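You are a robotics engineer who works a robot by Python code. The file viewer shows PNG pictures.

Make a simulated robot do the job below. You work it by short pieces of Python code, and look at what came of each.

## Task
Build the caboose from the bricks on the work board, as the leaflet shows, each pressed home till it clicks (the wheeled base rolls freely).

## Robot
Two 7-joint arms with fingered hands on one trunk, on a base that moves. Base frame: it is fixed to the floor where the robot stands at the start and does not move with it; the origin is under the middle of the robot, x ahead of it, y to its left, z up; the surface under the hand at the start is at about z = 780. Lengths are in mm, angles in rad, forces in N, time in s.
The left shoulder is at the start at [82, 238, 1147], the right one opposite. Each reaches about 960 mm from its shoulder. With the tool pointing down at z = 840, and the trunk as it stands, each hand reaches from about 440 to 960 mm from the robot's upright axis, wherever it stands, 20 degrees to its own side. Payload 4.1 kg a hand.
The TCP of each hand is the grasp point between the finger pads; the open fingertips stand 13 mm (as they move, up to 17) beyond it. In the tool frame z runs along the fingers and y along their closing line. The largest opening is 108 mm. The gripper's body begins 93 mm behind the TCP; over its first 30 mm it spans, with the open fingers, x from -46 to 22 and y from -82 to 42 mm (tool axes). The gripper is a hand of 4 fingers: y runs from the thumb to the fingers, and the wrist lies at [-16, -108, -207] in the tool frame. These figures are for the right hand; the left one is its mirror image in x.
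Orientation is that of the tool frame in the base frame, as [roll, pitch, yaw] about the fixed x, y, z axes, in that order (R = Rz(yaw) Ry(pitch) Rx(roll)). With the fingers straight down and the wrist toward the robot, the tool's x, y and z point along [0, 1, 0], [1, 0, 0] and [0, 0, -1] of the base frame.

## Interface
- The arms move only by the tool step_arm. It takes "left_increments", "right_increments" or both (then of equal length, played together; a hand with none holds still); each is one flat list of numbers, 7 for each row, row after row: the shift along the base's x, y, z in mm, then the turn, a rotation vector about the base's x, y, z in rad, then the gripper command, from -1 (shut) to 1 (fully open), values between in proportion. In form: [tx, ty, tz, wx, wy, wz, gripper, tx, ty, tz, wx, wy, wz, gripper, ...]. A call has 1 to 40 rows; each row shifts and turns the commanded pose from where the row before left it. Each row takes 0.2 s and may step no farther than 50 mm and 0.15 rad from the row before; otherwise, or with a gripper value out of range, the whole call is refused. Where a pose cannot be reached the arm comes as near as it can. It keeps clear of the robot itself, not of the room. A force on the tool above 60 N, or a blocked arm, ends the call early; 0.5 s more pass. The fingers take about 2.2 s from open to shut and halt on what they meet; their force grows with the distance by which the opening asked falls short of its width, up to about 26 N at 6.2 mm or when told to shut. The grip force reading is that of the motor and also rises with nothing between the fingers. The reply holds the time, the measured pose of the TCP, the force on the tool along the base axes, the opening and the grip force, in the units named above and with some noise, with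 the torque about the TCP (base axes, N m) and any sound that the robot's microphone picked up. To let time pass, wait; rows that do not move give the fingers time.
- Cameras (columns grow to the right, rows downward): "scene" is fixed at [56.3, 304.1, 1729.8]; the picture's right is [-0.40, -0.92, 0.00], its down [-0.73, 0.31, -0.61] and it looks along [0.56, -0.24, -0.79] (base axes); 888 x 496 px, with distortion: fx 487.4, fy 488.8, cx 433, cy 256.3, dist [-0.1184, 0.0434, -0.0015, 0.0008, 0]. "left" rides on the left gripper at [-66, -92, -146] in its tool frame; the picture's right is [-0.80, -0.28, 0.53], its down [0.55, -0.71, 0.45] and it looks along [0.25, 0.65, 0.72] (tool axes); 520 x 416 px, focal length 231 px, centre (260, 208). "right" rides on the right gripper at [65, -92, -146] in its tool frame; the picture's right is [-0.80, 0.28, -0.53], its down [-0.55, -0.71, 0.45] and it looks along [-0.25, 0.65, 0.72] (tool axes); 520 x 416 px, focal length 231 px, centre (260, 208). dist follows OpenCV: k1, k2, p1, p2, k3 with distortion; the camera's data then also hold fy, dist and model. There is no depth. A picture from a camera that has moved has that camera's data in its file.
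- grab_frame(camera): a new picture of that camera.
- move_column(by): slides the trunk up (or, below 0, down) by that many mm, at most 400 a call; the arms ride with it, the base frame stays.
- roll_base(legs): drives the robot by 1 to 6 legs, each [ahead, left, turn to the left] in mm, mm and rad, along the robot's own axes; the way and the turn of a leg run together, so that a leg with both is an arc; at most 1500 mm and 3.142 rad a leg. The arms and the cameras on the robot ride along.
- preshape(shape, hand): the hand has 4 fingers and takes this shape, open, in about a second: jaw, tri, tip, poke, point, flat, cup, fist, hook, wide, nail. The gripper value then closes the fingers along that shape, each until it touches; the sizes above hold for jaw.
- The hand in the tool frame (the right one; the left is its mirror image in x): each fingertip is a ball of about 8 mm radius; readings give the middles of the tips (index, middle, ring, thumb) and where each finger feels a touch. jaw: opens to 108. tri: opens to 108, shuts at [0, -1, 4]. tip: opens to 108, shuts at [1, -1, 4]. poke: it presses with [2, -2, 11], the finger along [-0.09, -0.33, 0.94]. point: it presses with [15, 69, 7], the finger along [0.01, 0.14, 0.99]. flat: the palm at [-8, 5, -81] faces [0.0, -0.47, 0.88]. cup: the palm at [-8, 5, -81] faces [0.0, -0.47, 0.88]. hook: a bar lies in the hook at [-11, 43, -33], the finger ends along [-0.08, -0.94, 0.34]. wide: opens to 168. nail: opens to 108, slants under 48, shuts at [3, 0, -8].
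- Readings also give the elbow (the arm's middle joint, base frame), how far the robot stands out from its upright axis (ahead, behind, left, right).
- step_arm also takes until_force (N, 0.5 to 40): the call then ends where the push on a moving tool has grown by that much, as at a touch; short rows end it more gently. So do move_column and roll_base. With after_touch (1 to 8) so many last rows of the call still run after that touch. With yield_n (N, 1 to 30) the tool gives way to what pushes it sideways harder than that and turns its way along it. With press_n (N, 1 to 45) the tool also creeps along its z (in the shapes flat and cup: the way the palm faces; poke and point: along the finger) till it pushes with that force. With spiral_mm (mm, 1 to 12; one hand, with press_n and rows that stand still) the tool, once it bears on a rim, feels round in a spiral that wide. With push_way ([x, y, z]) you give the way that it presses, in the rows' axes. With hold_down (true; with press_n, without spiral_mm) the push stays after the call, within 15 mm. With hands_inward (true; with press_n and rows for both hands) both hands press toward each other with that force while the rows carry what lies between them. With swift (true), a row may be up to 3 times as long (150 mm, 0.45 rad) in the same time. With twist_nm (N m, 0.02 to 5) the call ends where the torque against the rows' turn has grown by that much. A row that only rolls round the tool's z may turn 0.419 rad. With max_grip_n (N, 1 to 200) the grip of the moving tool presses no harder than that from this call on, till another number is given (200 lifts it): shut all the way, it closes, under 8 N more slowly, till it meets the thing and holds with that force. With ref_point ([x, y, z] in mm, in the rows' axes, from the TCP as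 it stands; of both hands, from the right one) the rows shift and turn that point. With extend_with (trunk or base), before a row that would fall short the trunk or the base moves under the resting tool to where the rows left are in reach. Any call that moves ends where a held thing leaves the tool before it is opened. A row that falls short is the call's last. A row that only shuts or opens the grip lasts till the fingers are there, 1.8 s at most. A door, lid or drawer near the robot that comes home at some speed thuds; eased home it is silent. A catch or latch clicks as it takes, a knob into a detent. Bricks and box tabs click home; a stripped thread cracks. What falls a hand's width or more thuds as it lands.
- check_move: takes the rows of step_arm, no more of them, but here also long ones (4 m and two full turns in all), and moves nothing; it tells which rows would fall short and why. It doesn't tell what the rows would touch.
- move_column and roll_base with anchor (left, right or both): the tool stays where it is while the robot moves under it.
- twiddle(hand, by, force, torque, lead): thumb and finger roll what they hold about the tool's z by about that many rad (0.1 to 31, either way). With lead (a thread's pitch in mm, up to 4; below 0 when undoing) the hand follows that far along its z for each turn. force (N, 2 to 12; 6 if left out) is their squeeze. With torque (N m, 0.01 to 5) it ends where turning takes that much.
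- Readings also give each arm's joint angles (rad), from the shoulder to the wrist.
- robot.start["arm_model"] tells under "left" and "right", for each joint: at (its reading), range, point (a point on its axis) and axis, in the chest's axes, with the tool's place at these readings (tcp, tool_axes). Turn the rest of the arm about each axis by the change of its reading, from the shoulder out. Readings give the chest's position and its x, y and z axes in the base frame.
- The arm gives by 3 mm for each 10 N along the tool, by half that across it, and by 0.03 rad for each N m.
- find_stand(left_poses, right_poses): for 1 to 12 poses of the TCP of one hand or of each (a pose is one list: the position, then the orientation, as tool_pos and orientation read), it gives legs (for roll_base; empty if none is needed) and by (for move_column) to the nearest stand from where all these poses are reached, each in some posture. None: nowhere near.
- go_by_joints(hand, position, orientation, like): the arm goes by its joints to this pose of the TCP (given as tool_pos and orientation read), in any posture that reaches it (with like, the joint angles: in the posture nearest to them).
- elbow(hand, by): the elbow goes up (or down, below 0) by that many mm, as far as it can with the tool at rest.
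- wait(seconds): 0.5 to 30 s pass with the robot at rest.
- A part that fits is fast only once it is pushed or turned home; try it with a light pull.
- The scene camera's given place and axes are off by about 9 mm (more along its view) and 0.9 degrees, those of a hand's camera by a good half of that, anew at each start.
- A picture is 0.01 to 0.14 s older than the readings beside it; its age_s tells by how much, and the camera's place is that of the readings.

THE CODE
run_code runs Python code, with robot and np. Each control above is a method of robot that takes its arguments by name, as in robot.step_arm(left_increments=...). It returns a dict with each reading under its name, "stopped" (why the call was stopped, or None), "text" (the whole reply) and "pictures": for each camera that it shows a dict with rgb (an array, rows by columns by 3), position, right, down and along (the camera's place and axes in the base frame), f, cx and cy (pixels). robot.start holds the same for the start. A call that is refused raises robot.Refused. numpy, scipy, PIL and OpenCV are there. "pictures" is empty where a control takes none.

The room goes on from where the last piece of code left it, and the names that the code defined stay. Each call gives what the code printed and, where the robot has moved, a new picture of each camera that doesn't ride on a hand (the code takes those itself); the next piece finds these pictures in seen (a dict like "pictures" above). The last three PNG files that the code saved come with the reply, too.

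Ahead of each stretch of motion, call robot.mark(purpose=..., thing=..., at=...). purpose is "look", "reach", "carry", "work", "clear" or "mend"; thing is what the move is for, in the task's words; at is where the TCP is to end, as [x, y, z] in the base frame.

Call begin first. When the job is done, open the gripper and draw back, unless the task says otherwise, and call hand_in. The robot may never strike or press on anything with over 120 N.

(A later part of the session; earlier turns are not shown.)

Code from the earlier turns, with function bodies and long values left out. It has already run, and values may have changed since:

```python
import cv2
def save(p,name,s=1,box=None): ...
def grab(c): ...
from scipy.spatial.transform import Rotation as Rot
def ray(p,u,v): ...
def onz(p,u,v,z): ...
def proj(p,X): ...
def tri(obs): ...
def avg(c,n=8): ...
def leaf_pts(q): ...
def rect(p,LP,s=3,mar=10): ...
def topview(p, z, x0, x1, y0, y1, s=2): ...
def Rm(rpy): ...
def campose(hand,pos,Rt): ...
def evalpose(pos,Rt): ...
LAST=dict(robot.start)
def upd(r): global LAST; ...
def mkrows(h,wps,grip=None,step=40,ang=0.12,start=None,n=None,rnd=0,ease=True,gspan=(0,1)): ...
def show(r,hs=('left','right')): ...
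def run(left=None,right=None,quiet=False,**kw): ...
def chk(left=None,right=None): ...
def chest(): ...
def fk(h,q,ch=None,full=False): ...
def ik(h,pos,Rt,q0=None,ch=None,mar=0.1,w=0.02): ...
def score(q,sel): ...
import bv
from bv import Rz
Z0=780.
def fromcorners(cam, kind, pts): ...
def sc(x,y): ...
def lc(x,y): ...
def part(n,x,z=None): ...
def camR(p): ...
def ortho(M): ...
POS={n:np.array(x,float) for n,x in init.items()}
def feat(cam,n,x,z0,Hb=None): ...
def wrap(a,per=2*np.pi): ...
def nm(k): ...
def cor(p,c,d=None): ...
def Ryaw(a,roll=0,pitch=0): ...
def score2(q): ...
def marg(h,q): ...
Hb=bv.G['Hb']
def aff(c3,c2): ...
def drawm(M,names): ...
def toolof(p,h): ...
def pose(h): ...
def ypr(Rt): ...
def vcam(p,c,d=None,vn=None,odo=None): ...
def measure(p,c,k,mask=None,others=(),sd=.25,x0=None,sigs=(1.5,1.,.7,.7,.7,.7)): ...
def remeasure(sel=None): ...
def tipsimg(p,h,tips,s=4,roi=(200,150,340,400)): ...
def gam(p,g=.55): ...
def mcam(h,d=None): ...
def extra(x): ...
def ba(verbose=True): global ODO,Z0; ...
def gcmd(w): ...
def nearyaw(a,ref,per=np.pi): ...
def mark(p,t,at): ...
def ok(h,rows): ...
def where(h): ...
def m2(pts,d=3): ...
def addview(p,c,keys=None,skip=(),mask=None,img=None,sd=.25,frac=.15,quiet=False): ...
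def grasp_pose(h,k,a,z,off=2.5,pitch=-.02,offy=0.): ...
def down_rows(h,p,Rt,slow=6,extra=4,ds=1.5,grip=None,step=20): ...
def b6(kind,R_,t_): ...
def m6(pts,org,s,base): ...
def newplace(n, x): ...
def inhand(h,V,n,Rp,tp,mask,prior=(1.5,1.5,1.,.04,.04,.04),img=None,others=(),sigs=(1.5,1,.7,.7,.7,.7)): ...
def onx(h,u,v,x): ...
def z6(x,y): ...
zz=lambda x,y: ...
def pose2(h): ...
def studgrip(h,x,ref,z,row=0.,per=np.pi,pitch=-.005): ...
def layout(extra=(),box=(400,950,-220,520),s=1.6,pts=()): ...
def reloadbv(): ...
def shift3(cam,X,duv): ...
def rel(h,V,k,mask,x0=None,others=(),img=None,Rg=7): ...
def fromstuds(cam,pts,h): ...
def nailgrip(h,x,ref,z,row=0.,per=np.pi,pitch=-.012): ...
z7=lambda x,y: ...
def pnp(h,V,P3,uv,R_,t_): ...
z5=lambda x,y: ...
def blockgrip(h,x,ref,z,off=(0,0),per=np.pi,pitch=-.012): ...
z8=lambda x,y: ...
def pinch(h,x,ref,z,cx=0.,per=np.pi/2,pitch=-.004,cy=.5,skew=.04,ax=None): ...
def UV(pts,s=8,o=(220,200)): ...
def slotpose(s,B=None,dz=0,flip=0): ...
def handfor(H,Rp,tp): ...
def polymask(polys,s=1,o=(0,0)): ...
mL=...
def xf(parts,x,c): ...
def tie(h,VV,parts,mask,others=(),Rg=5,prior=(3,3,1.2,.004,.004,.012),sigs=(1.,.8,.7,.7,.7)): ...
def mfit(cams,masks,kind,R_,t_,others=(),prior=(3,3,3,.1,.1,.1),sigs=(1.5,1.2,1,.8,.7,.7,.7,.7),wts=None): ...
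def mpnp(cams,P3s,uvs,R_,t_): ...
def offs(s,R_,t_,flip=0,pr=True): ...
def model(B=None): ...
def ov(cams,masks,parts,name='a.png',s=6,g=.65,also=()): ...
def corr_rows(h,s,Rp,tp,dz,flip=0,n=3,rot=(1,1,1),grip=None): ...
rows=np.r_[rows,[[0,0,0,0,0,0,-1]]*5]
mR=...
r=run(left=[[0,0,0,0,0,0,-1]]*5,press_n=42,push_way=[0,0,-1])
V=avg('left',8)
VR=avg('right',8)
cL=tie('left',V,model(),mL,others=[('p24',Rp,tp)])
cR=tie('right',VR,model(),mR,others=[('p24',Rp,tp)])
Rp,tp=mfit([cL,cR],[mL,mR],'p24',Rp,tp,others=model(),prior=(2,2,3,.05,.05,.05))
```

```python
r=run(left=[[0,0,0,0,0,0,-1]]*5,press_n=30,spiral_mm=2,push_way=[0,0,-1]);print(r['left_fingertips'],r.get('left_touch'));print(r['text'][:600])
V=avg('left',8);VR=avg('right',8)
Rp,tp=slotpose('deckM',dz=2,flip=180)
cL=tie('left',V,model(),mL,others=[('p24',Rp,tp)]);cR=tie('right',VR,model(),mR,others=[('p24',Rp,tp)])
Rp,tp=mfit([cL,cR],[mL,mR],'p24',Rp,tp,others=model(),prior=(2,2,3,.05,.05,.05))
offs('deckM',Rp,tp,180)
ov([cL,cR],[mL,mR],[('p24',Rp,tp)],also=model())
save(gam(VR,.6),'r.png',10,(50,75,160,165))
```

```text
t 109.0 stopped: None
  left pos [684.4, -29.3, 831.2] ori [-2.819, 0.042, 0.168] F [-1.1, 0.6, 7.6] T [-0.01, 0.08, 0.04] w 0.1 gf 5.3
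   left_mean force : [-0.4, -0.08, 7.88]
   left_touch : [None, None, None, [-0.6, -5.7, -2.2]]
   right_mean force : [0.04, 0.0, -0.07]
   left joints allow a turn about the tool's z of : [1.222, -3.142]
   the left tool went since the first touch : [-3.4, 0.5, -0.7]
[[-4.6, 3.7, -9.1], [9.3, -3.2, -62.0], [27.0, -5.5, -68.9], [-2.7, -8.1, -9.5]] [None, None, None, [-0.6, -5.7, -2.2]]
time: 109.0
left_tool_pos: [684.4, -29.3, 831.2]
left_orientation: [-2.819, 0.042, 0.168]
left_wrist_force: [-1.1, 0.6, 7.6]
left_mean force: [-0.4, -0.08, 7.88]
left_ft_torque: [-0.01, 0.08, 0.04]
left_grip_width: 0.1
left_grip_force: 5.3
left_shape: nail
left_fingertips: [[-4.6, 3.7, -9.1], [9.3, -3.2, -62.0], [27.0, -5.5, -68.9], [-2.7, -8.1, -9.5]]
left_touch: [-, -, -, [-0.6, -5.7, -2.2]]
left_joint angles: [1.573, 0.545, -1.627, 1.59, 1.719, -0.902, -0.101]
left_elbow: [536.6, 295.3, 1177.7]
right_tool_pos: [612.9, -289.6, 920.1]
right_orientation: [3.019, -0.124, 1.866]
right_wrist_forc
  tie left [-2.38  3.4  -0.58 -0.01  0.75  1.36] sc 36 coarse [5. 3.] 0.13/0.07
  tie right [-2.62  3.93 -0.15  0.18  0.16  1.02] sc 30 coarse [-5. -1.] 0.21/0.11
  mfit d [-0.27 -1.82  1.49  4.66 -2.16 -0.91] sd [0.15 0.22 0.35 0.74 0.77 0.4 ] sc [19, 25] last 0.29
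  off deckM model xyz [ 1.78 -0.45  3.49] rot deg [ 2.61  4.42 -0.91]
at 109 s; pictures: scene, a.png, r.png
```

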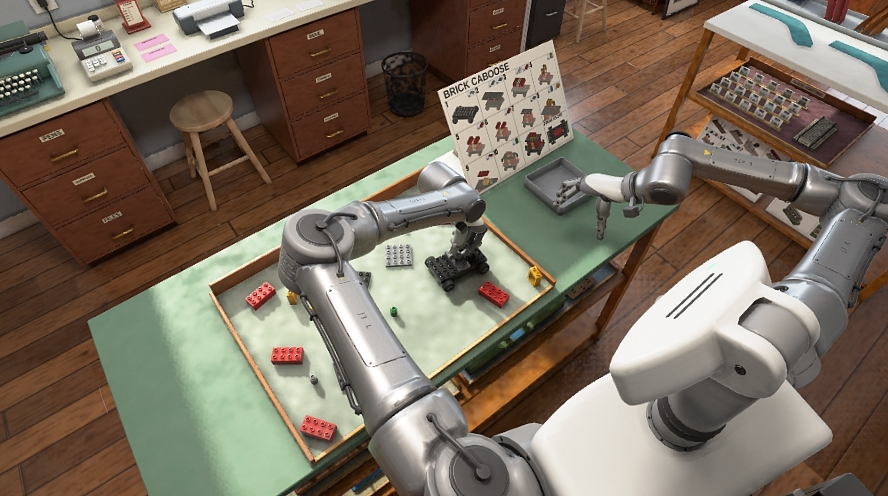

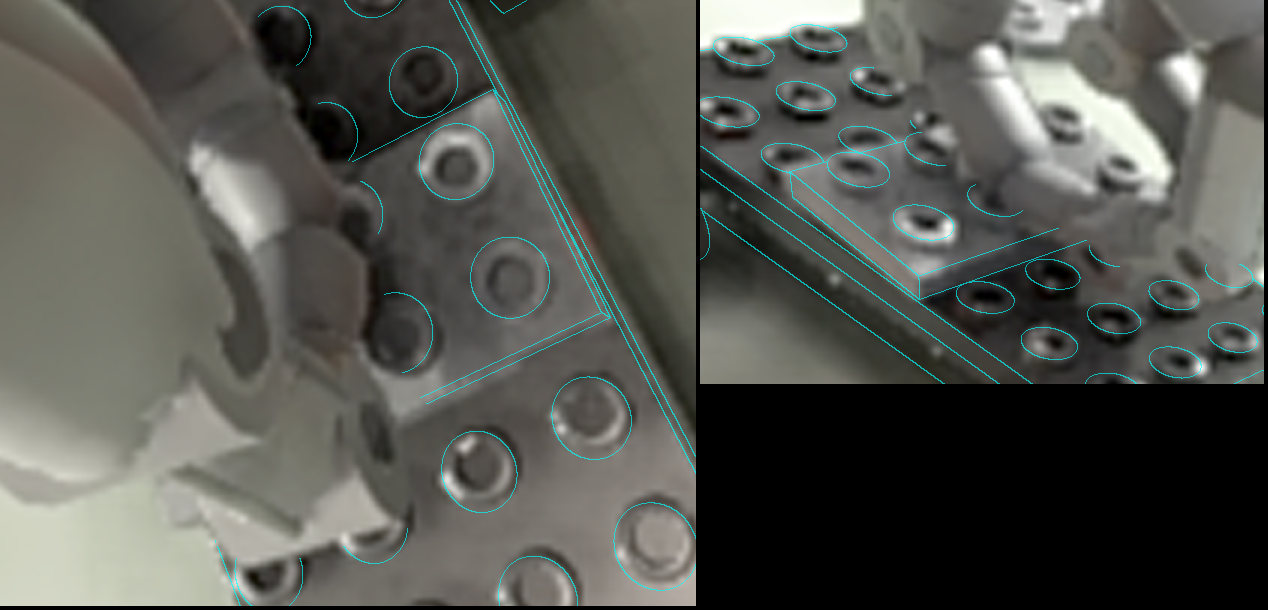

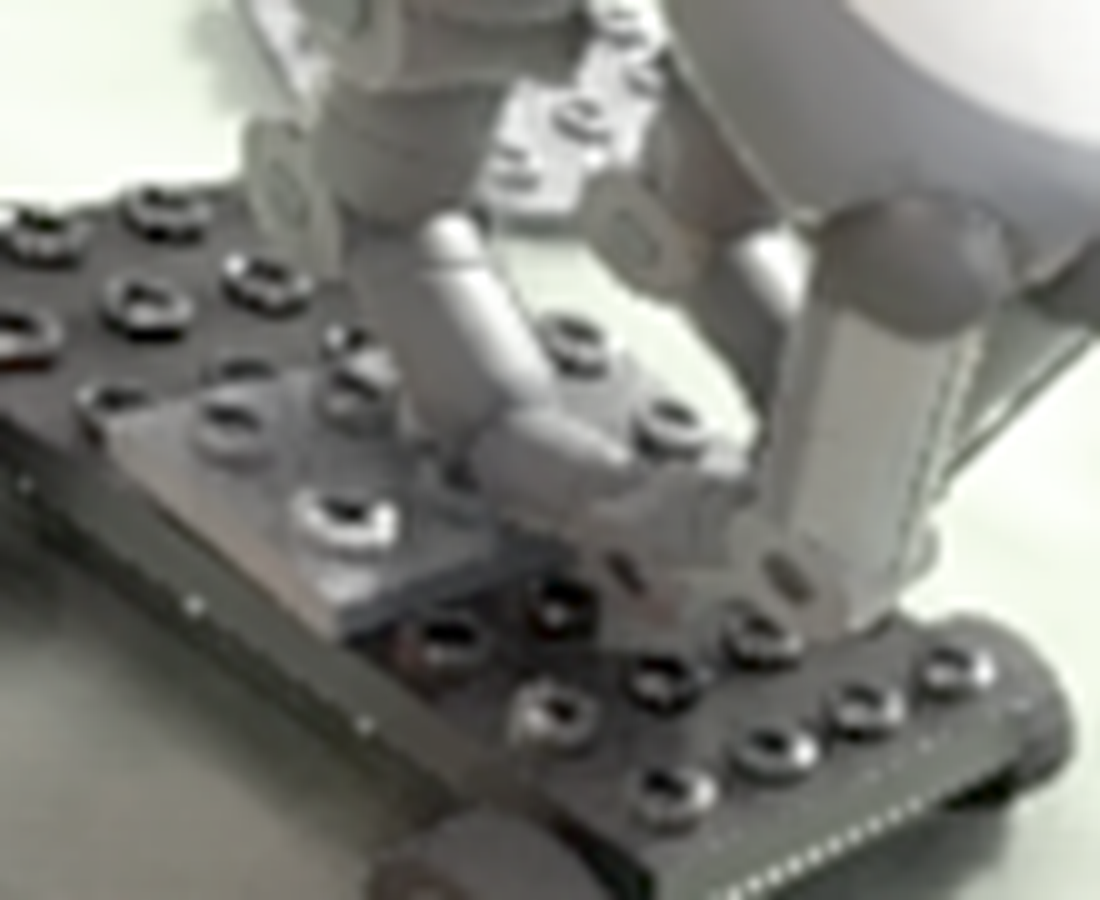

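```python
mark('mend','grey 2x4 plate',[685,-27,830])
POS['base']=np.array([682.5,-20.5,np.radians(-83.1)])
r=run(left=[[0,0,3.5,0,0,0,-1],[0,0,0,0,0,0,-1]]);print(r['left_fingertips'],r.get('left_touch'))
mR=polymask([[(310,0),(320,330),(380,400),(430,480),(480,510),(550,550),(590,590),(720,585),(750,480),(900,280),(780,0)]],5,(0,20))
def look(s,kind,Rp,tp,flip=0,prior=(2,2,3,.05,.05,.05),n=8,Rg=4):
    global V,VR,cL,cR
    V=avg('left',n);VR=avg('right',n)
    cL=tie('left',V,model(),mL,others=[(kind,Rp,tp)],Rg=Rg);cR=tie('right',VR,model(),mR,others=[(kind,Rp,tp)],Rg=Rg)
    Rp,tp=mfit([cL,cR],[mL,mR],kind,Rp,tp,others=model(),prior=prior)
    offs(s,Rp,tp,flip);ov([cL,cR],[mL,mR],[(kind,Rp,tp)],also=model());return Rp,tp
def fromoff(s,d,a,flip=0):
    Rs,ts=slotpose(s,flip=flip);Bm=Rz(POS['base'][2]);return Rot.from_rotvec(Bm@np.radians(a)).as_matrix()@Rs,ts+Bm@np.array(d,float)
Rp,tp=look('deckM','p24',*fromoff('deckM',[1.5,-.4,4.2],[2,4,-.9],180),flip=180,n=16)
save(gam(VR,.6),'r.png',10,(50,75,160,165));save(gam(V,.6),'l.png',10,(235,200,335,300))
```

```text
t 109.6 stopped: None
  left pos [684.0, -29.4, 831.7] ori [-2.818, 0.045, 0.169] F [-0.2, 0.4, 0.6] T [-0.02, 0.04, 0.02] w 0.1 gf 5.0
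   left_touch : [None, None, None, [-1.9, -5.3, -3.2]]
   left joints allow a turn about the tool's z of : [1.222, -3.142]
[[-4.6, 3.7, -9.1], [9.3, -3.2, -62.0], [27.0, -5.5, -68.9], [-2.7, -8.1, -9.5]] [None, None, None, [-1.9, -5.3, -3.2]]
  tie left [-0.48 -0.17  0.06 -0.16  0.82  0.77] sc 37 coarse [ 0. -1.] 0.19/0.18
  tie right [-0.7   0.31  0.12  0.06  0.21  0.45] sc 27 coarse [-1.  0.] 0.36/0.11
  mfit d [ 0.13 -0.56 -1.29 -0.26 -0.55 -0.73] sd [0.14 0.23 0.35 0.67 0.77 0.43] sc [20, 27] last 0.5
  off deckM model xyz [ 2.07 -0.34  2.91] rot deg [ 2.54  3.67 -1.6 ]
at 110 s; pictures: scene, a.png, r.png, l.png
```

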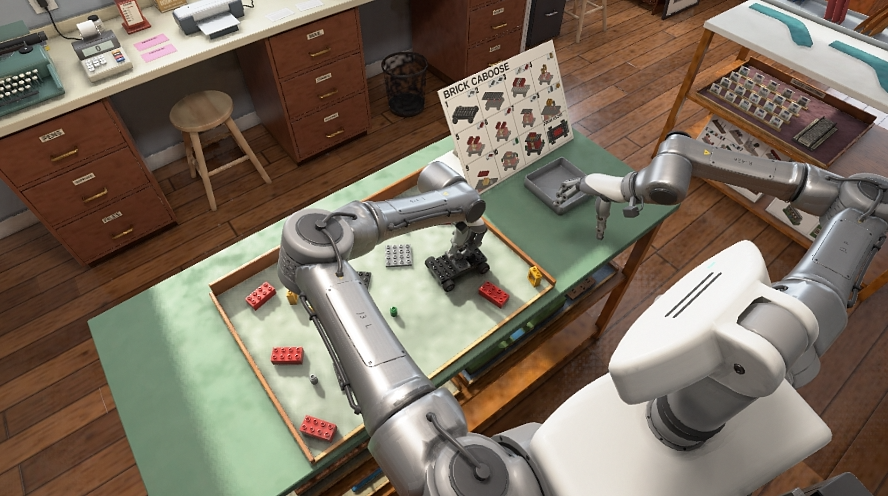

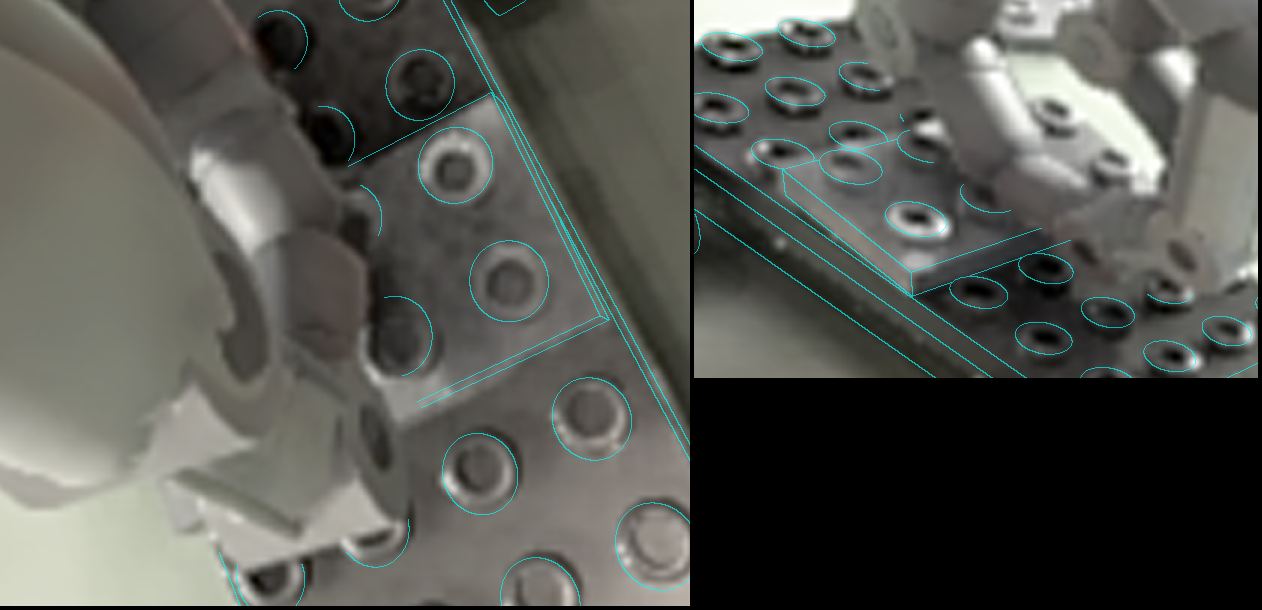

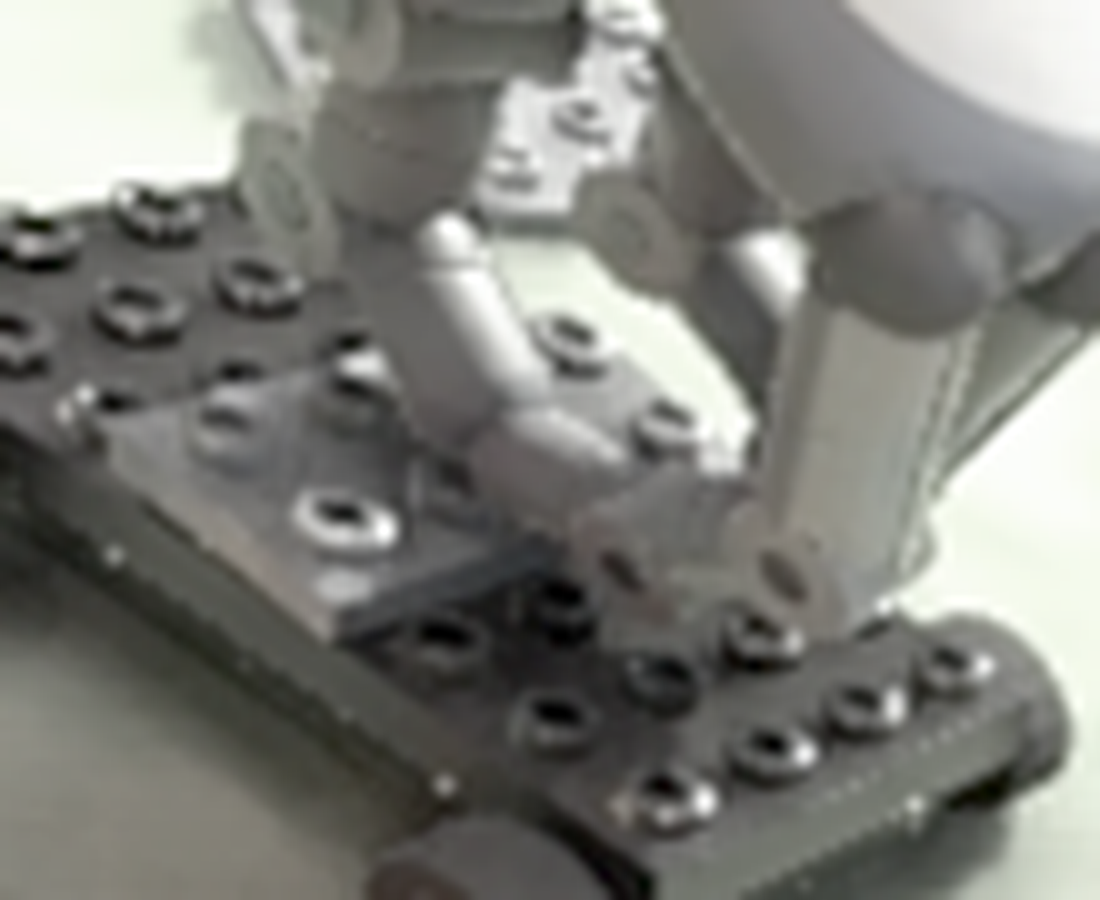

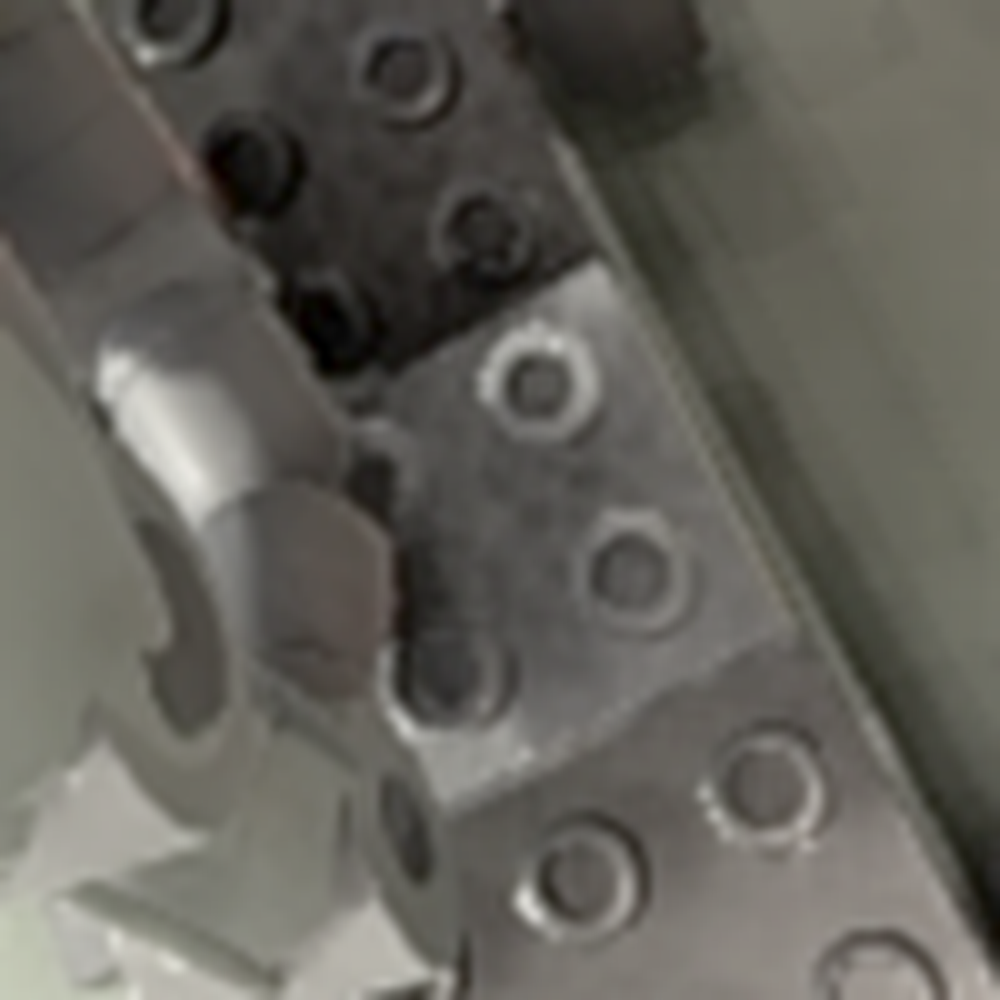

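```python
Bm=Rz(POS['base'][2])
def mrow(d,a=(0,0,0),g=-1): return list(Rz(POS['base'][2])@np.array(d,float))+list(Rz(POS['base'][2])@np.radians(a))+[g]
r=run(left=[mrow([0,0,1.0]),mrow([-1.2,.6,0],[0,0,.5]),mrow([-1.2,.6,0],[0,0,.5]),mrow([-1.0,.3,0]),mrow([0,0,0])]);print(r['left_fingertips'],r.get('left_touch'))
Rp,tp=look('deckM','p24',*fromoff('deckM',[0,0.3,4.2],[2.5,3.7,-.6],180),flip=180,n=16)
save(gam(VR,.6),'r.png',10,(50,75,160,165));save(gam(V,.6),'l.png',10,(235,200,335,300))
```

```text
t 110.8 stopped: None
  left pos [687.6, -26.7, 832.2] ori [-2.816, 0.046, 0.184] F [-0.3, -0.1, -0.1] T [-0.05, -0.03, 0.0] w 0.1 gf 5.2
   left_touch : [None, None, None, [-2.4, -5.6, -3.3]]
   left joints allow a turn about the tool's z of : [1.222, -3.142]
[[-4.5, 5.4, -9.3], [9.3, -3.2, -62.0], [27.0, -5.5, -68.9], [-2.7, -8.1, -9.5]] [None, None, None, [-2.4, -5.6, -3.3]]
  tie left [ 0.43  1.45 -1.5   0.08  0.32  1.36] sc 38 coarse [2. 0.] 0.16/0.11
  tie right [1.29 3.44 0.06 0.32 0.1  0.95] sc 27 coarse [-1. -2.] 0.32/0.11
  mfit d [-0.14 -1.74  1.24 -1.51  0.41 -0.8 ] sd [0.13 0.21 0.37 0.79 0.72 0.39] sc [21, 30] last 0.15
  off deckM model xyz [ 1.71 -0.05  5.44] rot deg [ 1.94  2.23 -1.39]
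at 111 s; pictures: scene, a.png, r.png, l.png
```

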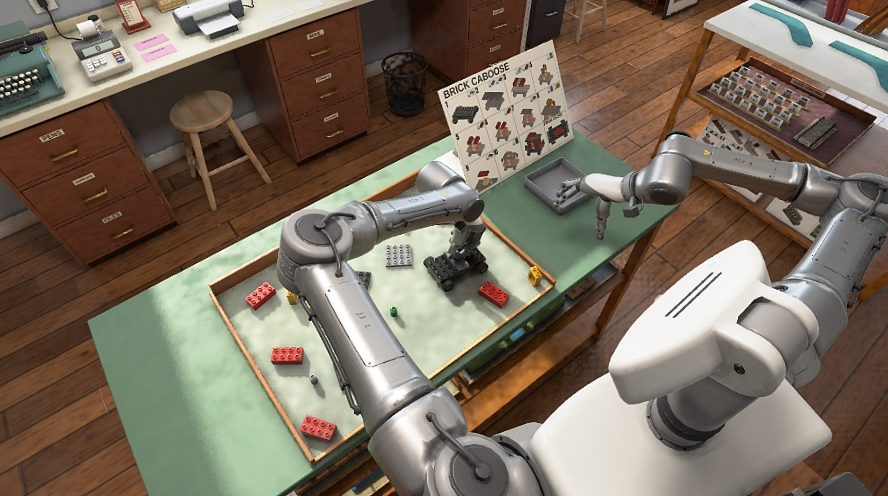

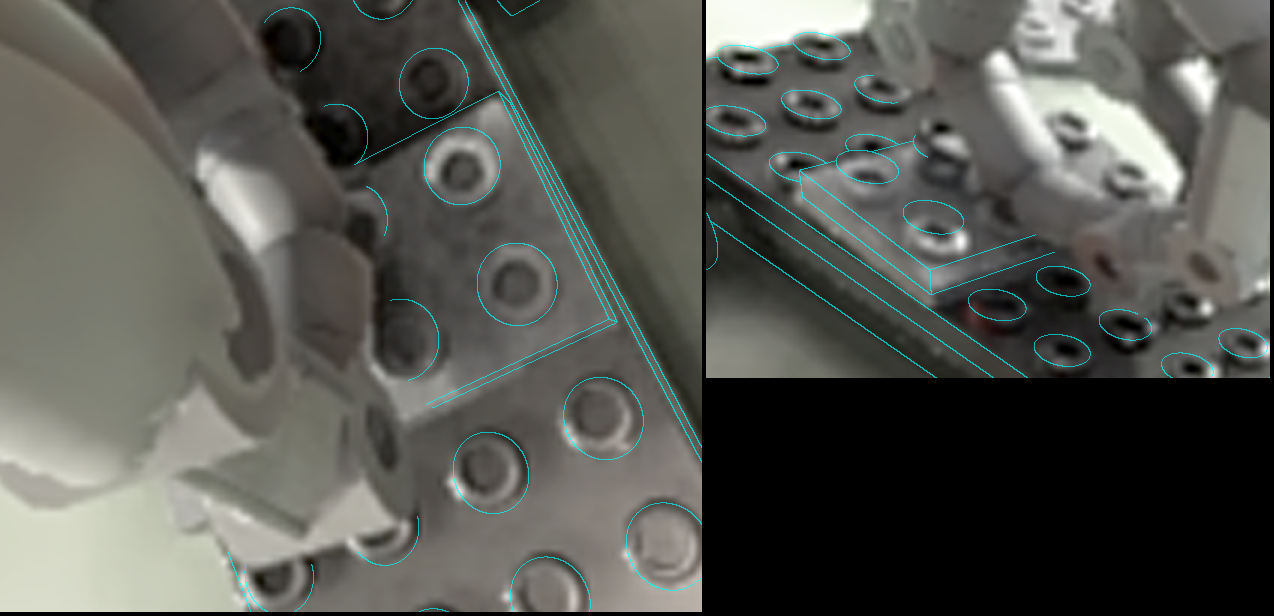

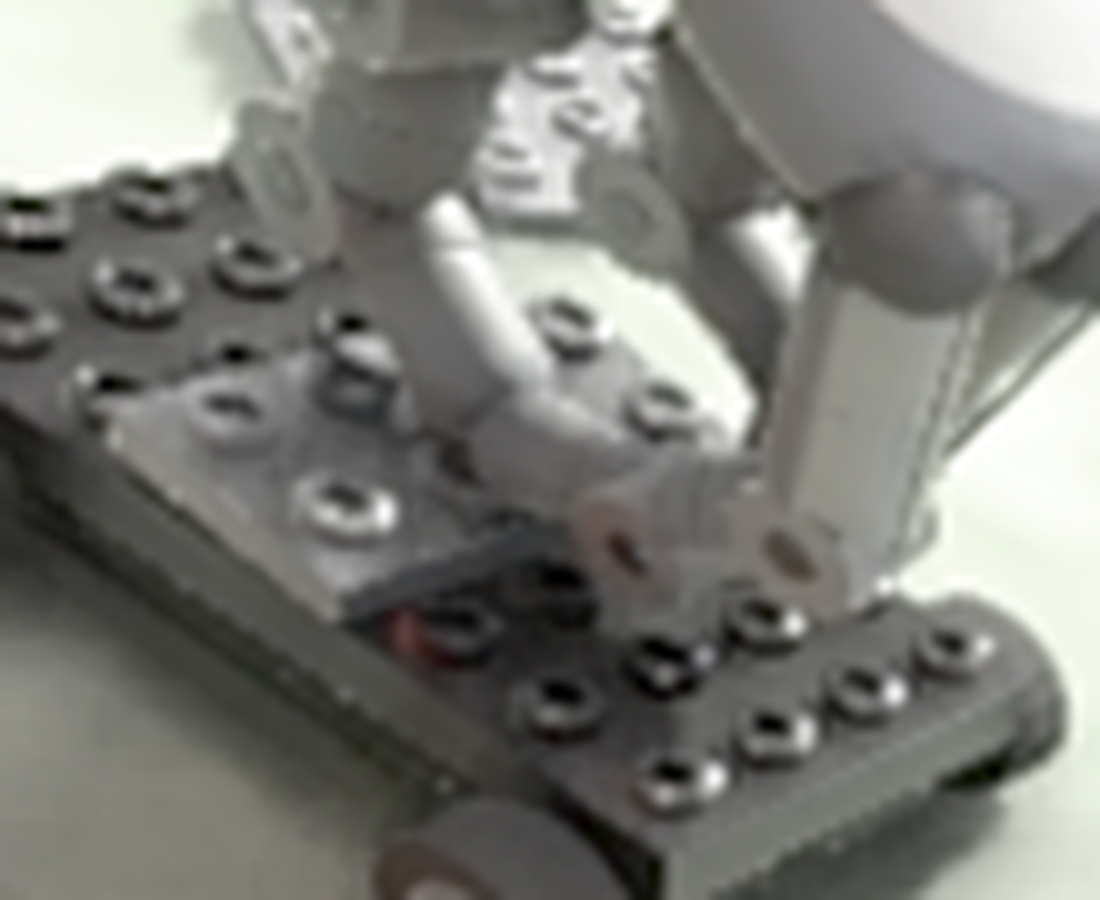

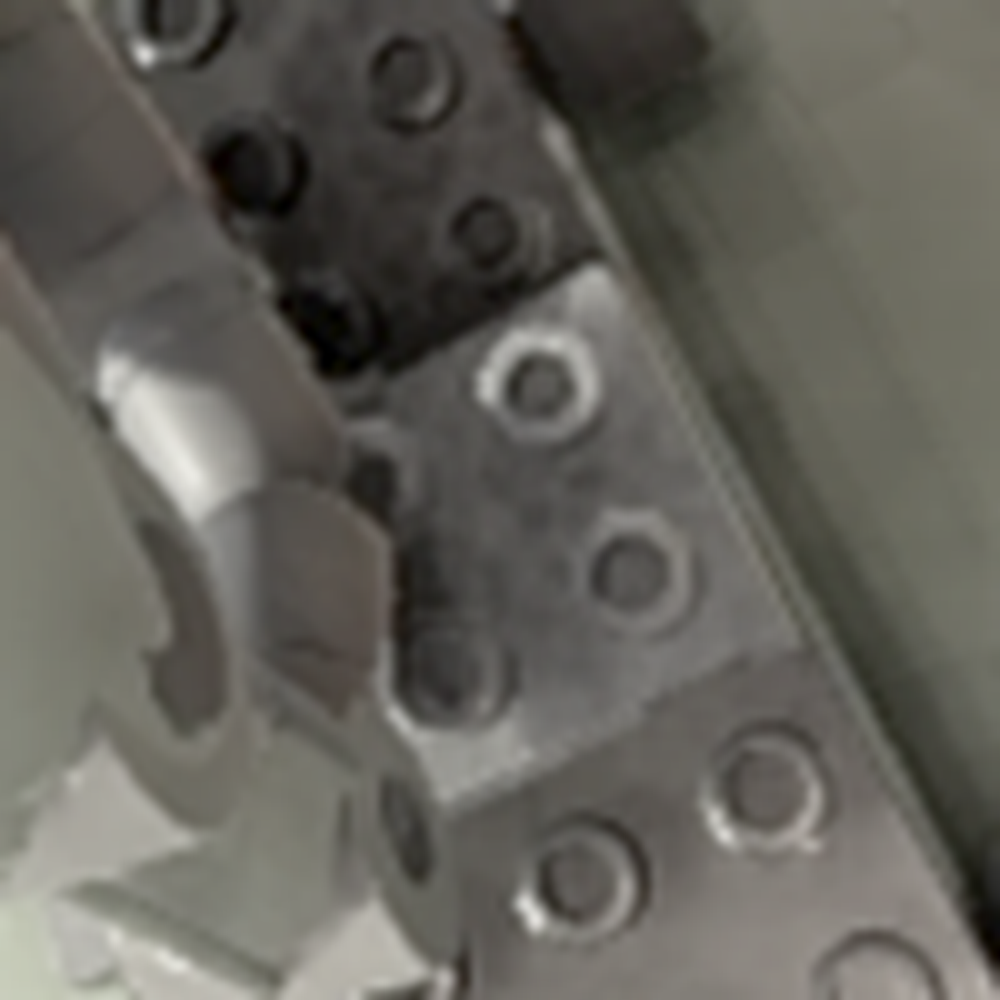

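```python
print(list(robot.start.keys()))
print([k for k in LAST.keys() if k not in robot.start])
print(r['text'])
S=avg('scene',8);save(gam(S,.6),'s.png',10,(415,220,505,300))
```

```text
['stopped', 'text', 'time', 'left_tool_pos', 'left_orientation', 'left_wrist_force', 'left_ft_torque', 'left_grip_width', 'left_grip_force', 'left_shape', 'left_fingertips', 'left_joint angles', 'left_elbow', 'right_tool_pos', 'right_orientation', 'right_wrist_force', 'right_ft_torque', 'right_grip_width', 'right_grip_force', 'right_shape', 'right_fingertips', 'right_joint angles', 'right_elbow', 'trunk travel left (down, up)', 'robot x, y, heading', 'stands out', 'chest position', 'chest axes', 'pictures', 'arm_model']
["right joints allow a turn about the tool's z of", 'left_mean force', 'right_mean force', "left joints allow a turn about the tool's z of", 'left_touch', 'stopped in row 3 (left hand)', 'stopped in row 5 (left hand)', 'stopped in row 4 (left hand)', 'stopped in row 7 (left hand)', 'the left tool went since the first touch']
time: 110.8
left_tool_pos: [687.6, -26.7, 832.2]
left_orientation: [-2.816, 0.046, 0.184]
left_wrist_force: [-0.3, -0.1, -0.1]
left_ft_torque: [-0.05, -0.03, 0.0]
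left_grip_width: 0.1
left_grip_force: 5.2
left_shape: nail
left_fingertips: [[-4.5, 5.4, -9.3], [9.3, -3.2, -62.0], [27.0, -5.5, -68.9], [-2.7, -8.1, -9.5]]
left_touch: [-, -, -, [-2.4, -5.6, -3.3]]
left_joint angles: [1.573, 0.552, -1.627, 1.593, 1.719, -0.906, -0.086]
left_elbow: [533.7, 293.7, 1181.7]
right_tool_pos: [612.9, -289.6, 920.0]
right_orientation: [3.019, -0.126, 1.866]
right_wrist_force: [-0.1, -1.1, -0.4]
right_ft_torque: [0.0, 0.04, 0.01]
right_grip_width: 107.6
right_grip_force: 0.0
right_shape: jaw
right_fingertips: [[9.5, 61.4, 4.8], [-9.2, 62.2, 4.7], [-27.8, 61.8, 0.0], [-6.6, -61.1, 2.4]]
right_joint angles: [0.719, 1.51, -0.742, 2.053, -1.876, 0.771, -2.539]
right_elbow: [264.1, -602.6, 1149.1]
left joints allow a turn about the tool's z of: [1.222, -3.142]
trunk travel left (down, up): [-646.0, 294.0]
robot x, y, heading: [61.3, 2.4, -0.007]
stands out: [688.0, 289.0, 366.0, 677.0]
chest position: [67.8, -1.7, 1138.9]
chest axes: [[1.0, -0.0019, -0.0042], [0.0019, 1.0, 0.0016], [0.0042, -0.0016, 1.0]]
at 111 s; pictures: s.png
```

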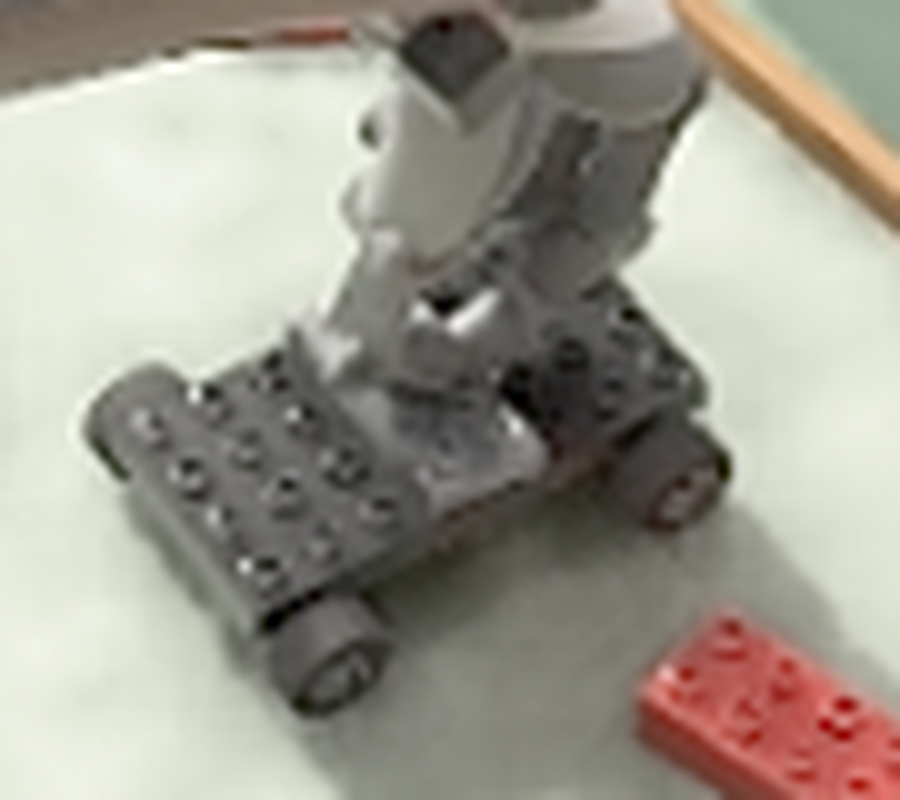

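```python
src=open('bv.py').read()
if 'GRID' not in src:
    src=src.replace("""        def basis(C): return np.concatenate([C[1:,sel],C[big][:,sel]*gx[sel],C[big][:,sel]*gy[sel]]).T
""","""        Gd=G.get('GRID',0);yy,xx=np.nonzero(sel)
        if Gd:
            hats=np.stack([np.maximum(0,1-np.abs(xx-a)/Gd)*np.maximum(0,1-np.abs(yy-b)/Gd) for a in np.arange(0,w+Gd,Gd) for b in np.arange(0,h+Gd,Gd)]).astype(np.float32)
            li,hi=np.nonzero(C[:,sel]@hats.T>1.5)
            def basis(C): Cs=C[:,sel];return np.concatenate([Cs[1:],Cs[li]*hats[hi]]).T
            reg=np.r_[np.full(len(labs)-1,1e-2),np.full(len(li),G.get('RIDGE',.25))]
        else:
            def basis(C): return np.concatenate([C[1:,sel],C[big][:,sel]*gx[sel],C[big][:,sel]*gy[sel]]).T
            reg=np.full(len(labs)-1+2*len(big),1e-2)
""").replace("1e-2*np.eye(A.shape[1])","np.diag(reg)")
    open('bv.py','w').write(src);reloadbv()
bv.G['GRID']=10
POS['base']=np.array([683.5,-17.5,np.radians(-82.0)])
import time;t0=time.time()
Rp,tp=fromoff('deckM',[1.7,0,3.5],[2.5,4,-1.4],180)
cL=tie('left',V,model(),mL,others=[('p24',Rp,tp)],Rg=0);cR=tie('right',VR,model(),mR,others=[('p24',Rp,tp)],Rg=0)
print(time.time()-t0)
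Rp,tp=mfit([cL,cR],[mL,mR],'p24',Rp,tp,others=model(),sigs=(1,.8,.7,.7,.7,.7,.7,.7,.7,.7))
offs('deckM',Rp,tp,180);print(time.time()-t0)
ov([cL,cR],[mL,mR],[('p24',Rp,tp)],also=model(),s=7)
ims=[]
for c,m in((cL,mL),(cR,mR)):
    f=bv.fit(c,b6('p24',Rp,tp),np.zeros(6),[.3]*3+[.01]*3,others=model(),mask=m,sigs=(.7,))
    ims+= [cv2.resize((255*np.clip(q/255,0,1)**.6).astype(np.uint8),None,fx=6,fy=6,interpolation=cv2.INTER_CUBIC) for q in (f['I'],f['pred'])]
save(bv.tile(ims,1300),'b.png')
```

```text
tie left [ 0.28 -1.4  -0.77 -0.2   0.6   0.34] sc 14 
  tie right [ 0.21 -0.2   0.41  0.61  0.25  0.46] sc 13 
28.759564638137817
  mfit d [-0.67  1.16 -1.17  2.78  1.54  1.19] sd [0.12 0.1  0.23 0.47 0.55 0.17] sc [12, 17] last 0.14
  off deckM model xyz [ 0.46 -0.5   2.33] rot deg [ 1.29  6.98 -0.31]
31.860084295272827
at 111 s; pictures: a.png, b.png
```

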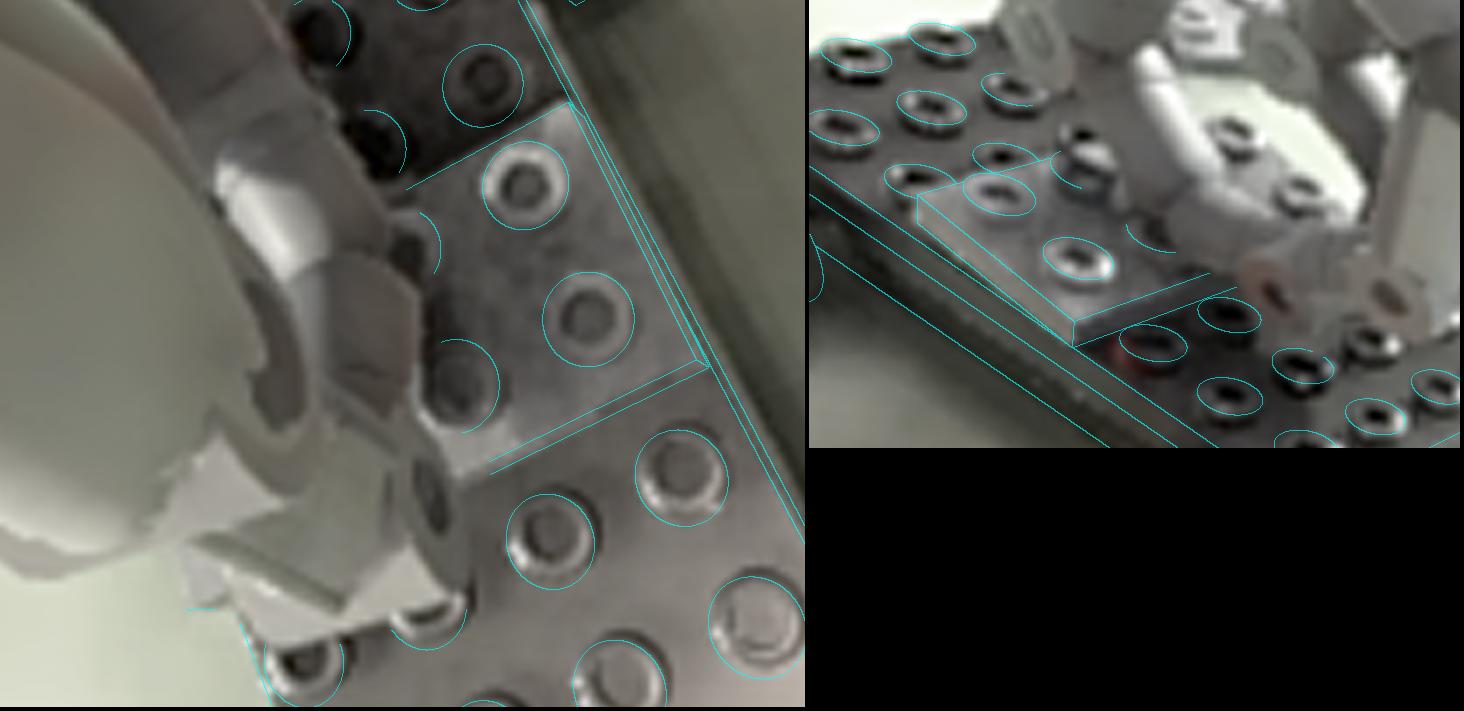

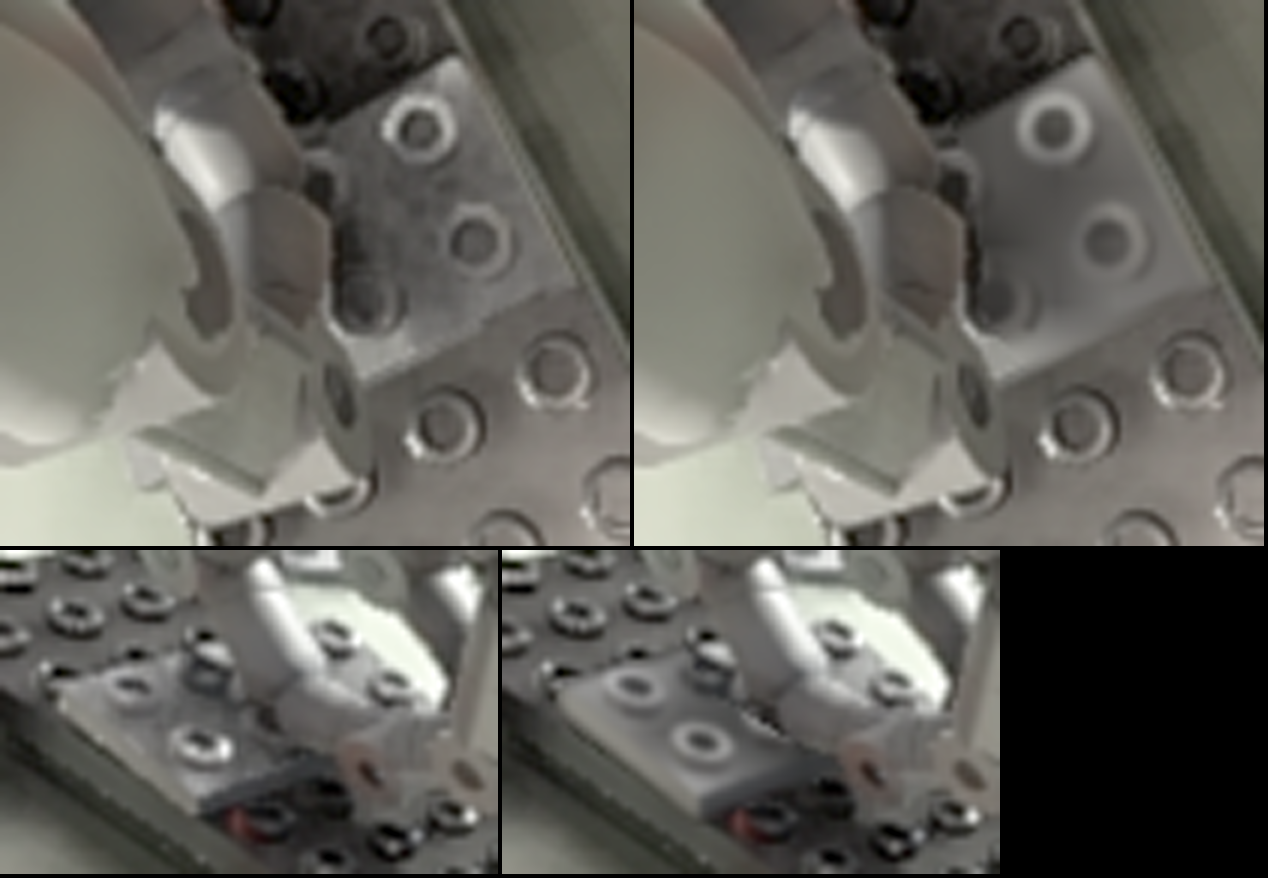

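```python
mark('work','grey 2x4 plate',[686,-22,828])
p,Rt=pose('left');Bm=Rz(POS['base'][2])
piv=np.r_[POS['base'][:2],Z0+Hb]+Bm@[16,0,0]
Q=Rot.from_rotvec(Bm@np.radians([-1.3,-7,.2])).as_matrix()
pn=piv+Q@(p-piv)+Bm@[-.6,.2,-1.2]
rows=mkrows('left',[(pn,Q@Rt)],n=4,start=(p,Rt));print(rows.sum(0))
r=run(left=rows);print(r['left_fingertips'],r.get('left_touch'))
bv.G['GRID']=12
def tie(h,VV,parts,mask,others=(),Rg=5,prior=(3,3,1.2,.004,.004,.012),sigs=(1.,.8,.7,.7),grid=16):
    cam=cor(VV,h);c=np.mean([t+[0,0,bv.height(k)] for k,_,t in parts],0);x=np.zeros(6)
    if Rg:
        d,s1,s2=bv.coarse(cam,parts,others,mask,Rg);x[:2]=shift3(cam,c,d)[:2]
    mm=np.linalg.norm(cam['position']-c)/cam['f']*.35
    G0=bv.G['GRID'];bv.G['GRID']=grid
    f=bv.fit(cam,lambda x:xf(parts,x,c),x,[mm]*3+[mm/40]*3,others=others,mask=mask,prior=(np.r_[x[:2],0,0,0,0],prior),sigs=sigs)
    bv.G['GRID']=G0
    x=f['x'];Q=Rot.from_rotvec(x[3:6]).as_matrix();q=dict(cam)
    q['position']=c+Q.T@(cam['position']-c-x[:3])
    for k in('right','down','along'): q[k]=Q.T@cam[k]
    print('  tie',h,x*[1,1,1,57.3,57.3,57.3],'sc %.0f'%f['sc'],('coarse %s %.2f/%.2f'%(d,s1,s2)) if Rg else '')
    q['tie']=(x,c);return q
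mR=polymask([[(290,0),(300,330),(360,400),(420,470),(470,500),(540,540),(570,570),(700,565),(740,470),(860,250),(780,0)]],5,(0,20))
Rp,tp=look('deckM','p24',*fromoff('deckM',[0,-.3,1.5],[0,1,0],180),flip=180,n=12)
save(gam(VR,.6),'r.png',10,(50,75,160,165))
```

```text
[ 0.13  1.59 -2.06 -0.12  0.01  0.   -4.  ]
t 112.1 stopped: None
  left pos [685.3, -23.4, 831.1] ori [-2.934, 0.076, 0.183] F [0.7, 0.1, 1.0] T [0.07, 0.05, -0.03] w 0.1 gf 4.1
   left_touch : [None, None, None, [-3.4, -7.1, -1.7]]
   left joints allow a turn about the tool's z of : [1.396, -3.491]
[[-2.4, 5.2, -8.2], [9.3, -3.2, -62.0], [27.0, -5.5, -68.9], [-2.7, -8.1, -9.5]] [None, None, None, [-3.4, -7.1, -1.7]]
  tie left [-0.05  0.21  0.6   0.02  0.7   0.56] sc 16 coarse [0. 0.] 0.31/0.10
  tie right [0.09 2.31 0.1  0.26 0.23 0.38] sc 17 coarse [-1. -1.] 0.41/0.13
  mfit d [-0.08 -0.09 -0.18  5.68  0.88 -0.32] sd [0.11 0.09 0.22 0.41 0.52 0.18] sc [11, 16] last 0.33
  off deckM model xyz [ 0.08 -0.4   1.32] rot deg [-0.08  6.75 -0.32]
at 112 s; pictures: scene, a.png, r.png
```

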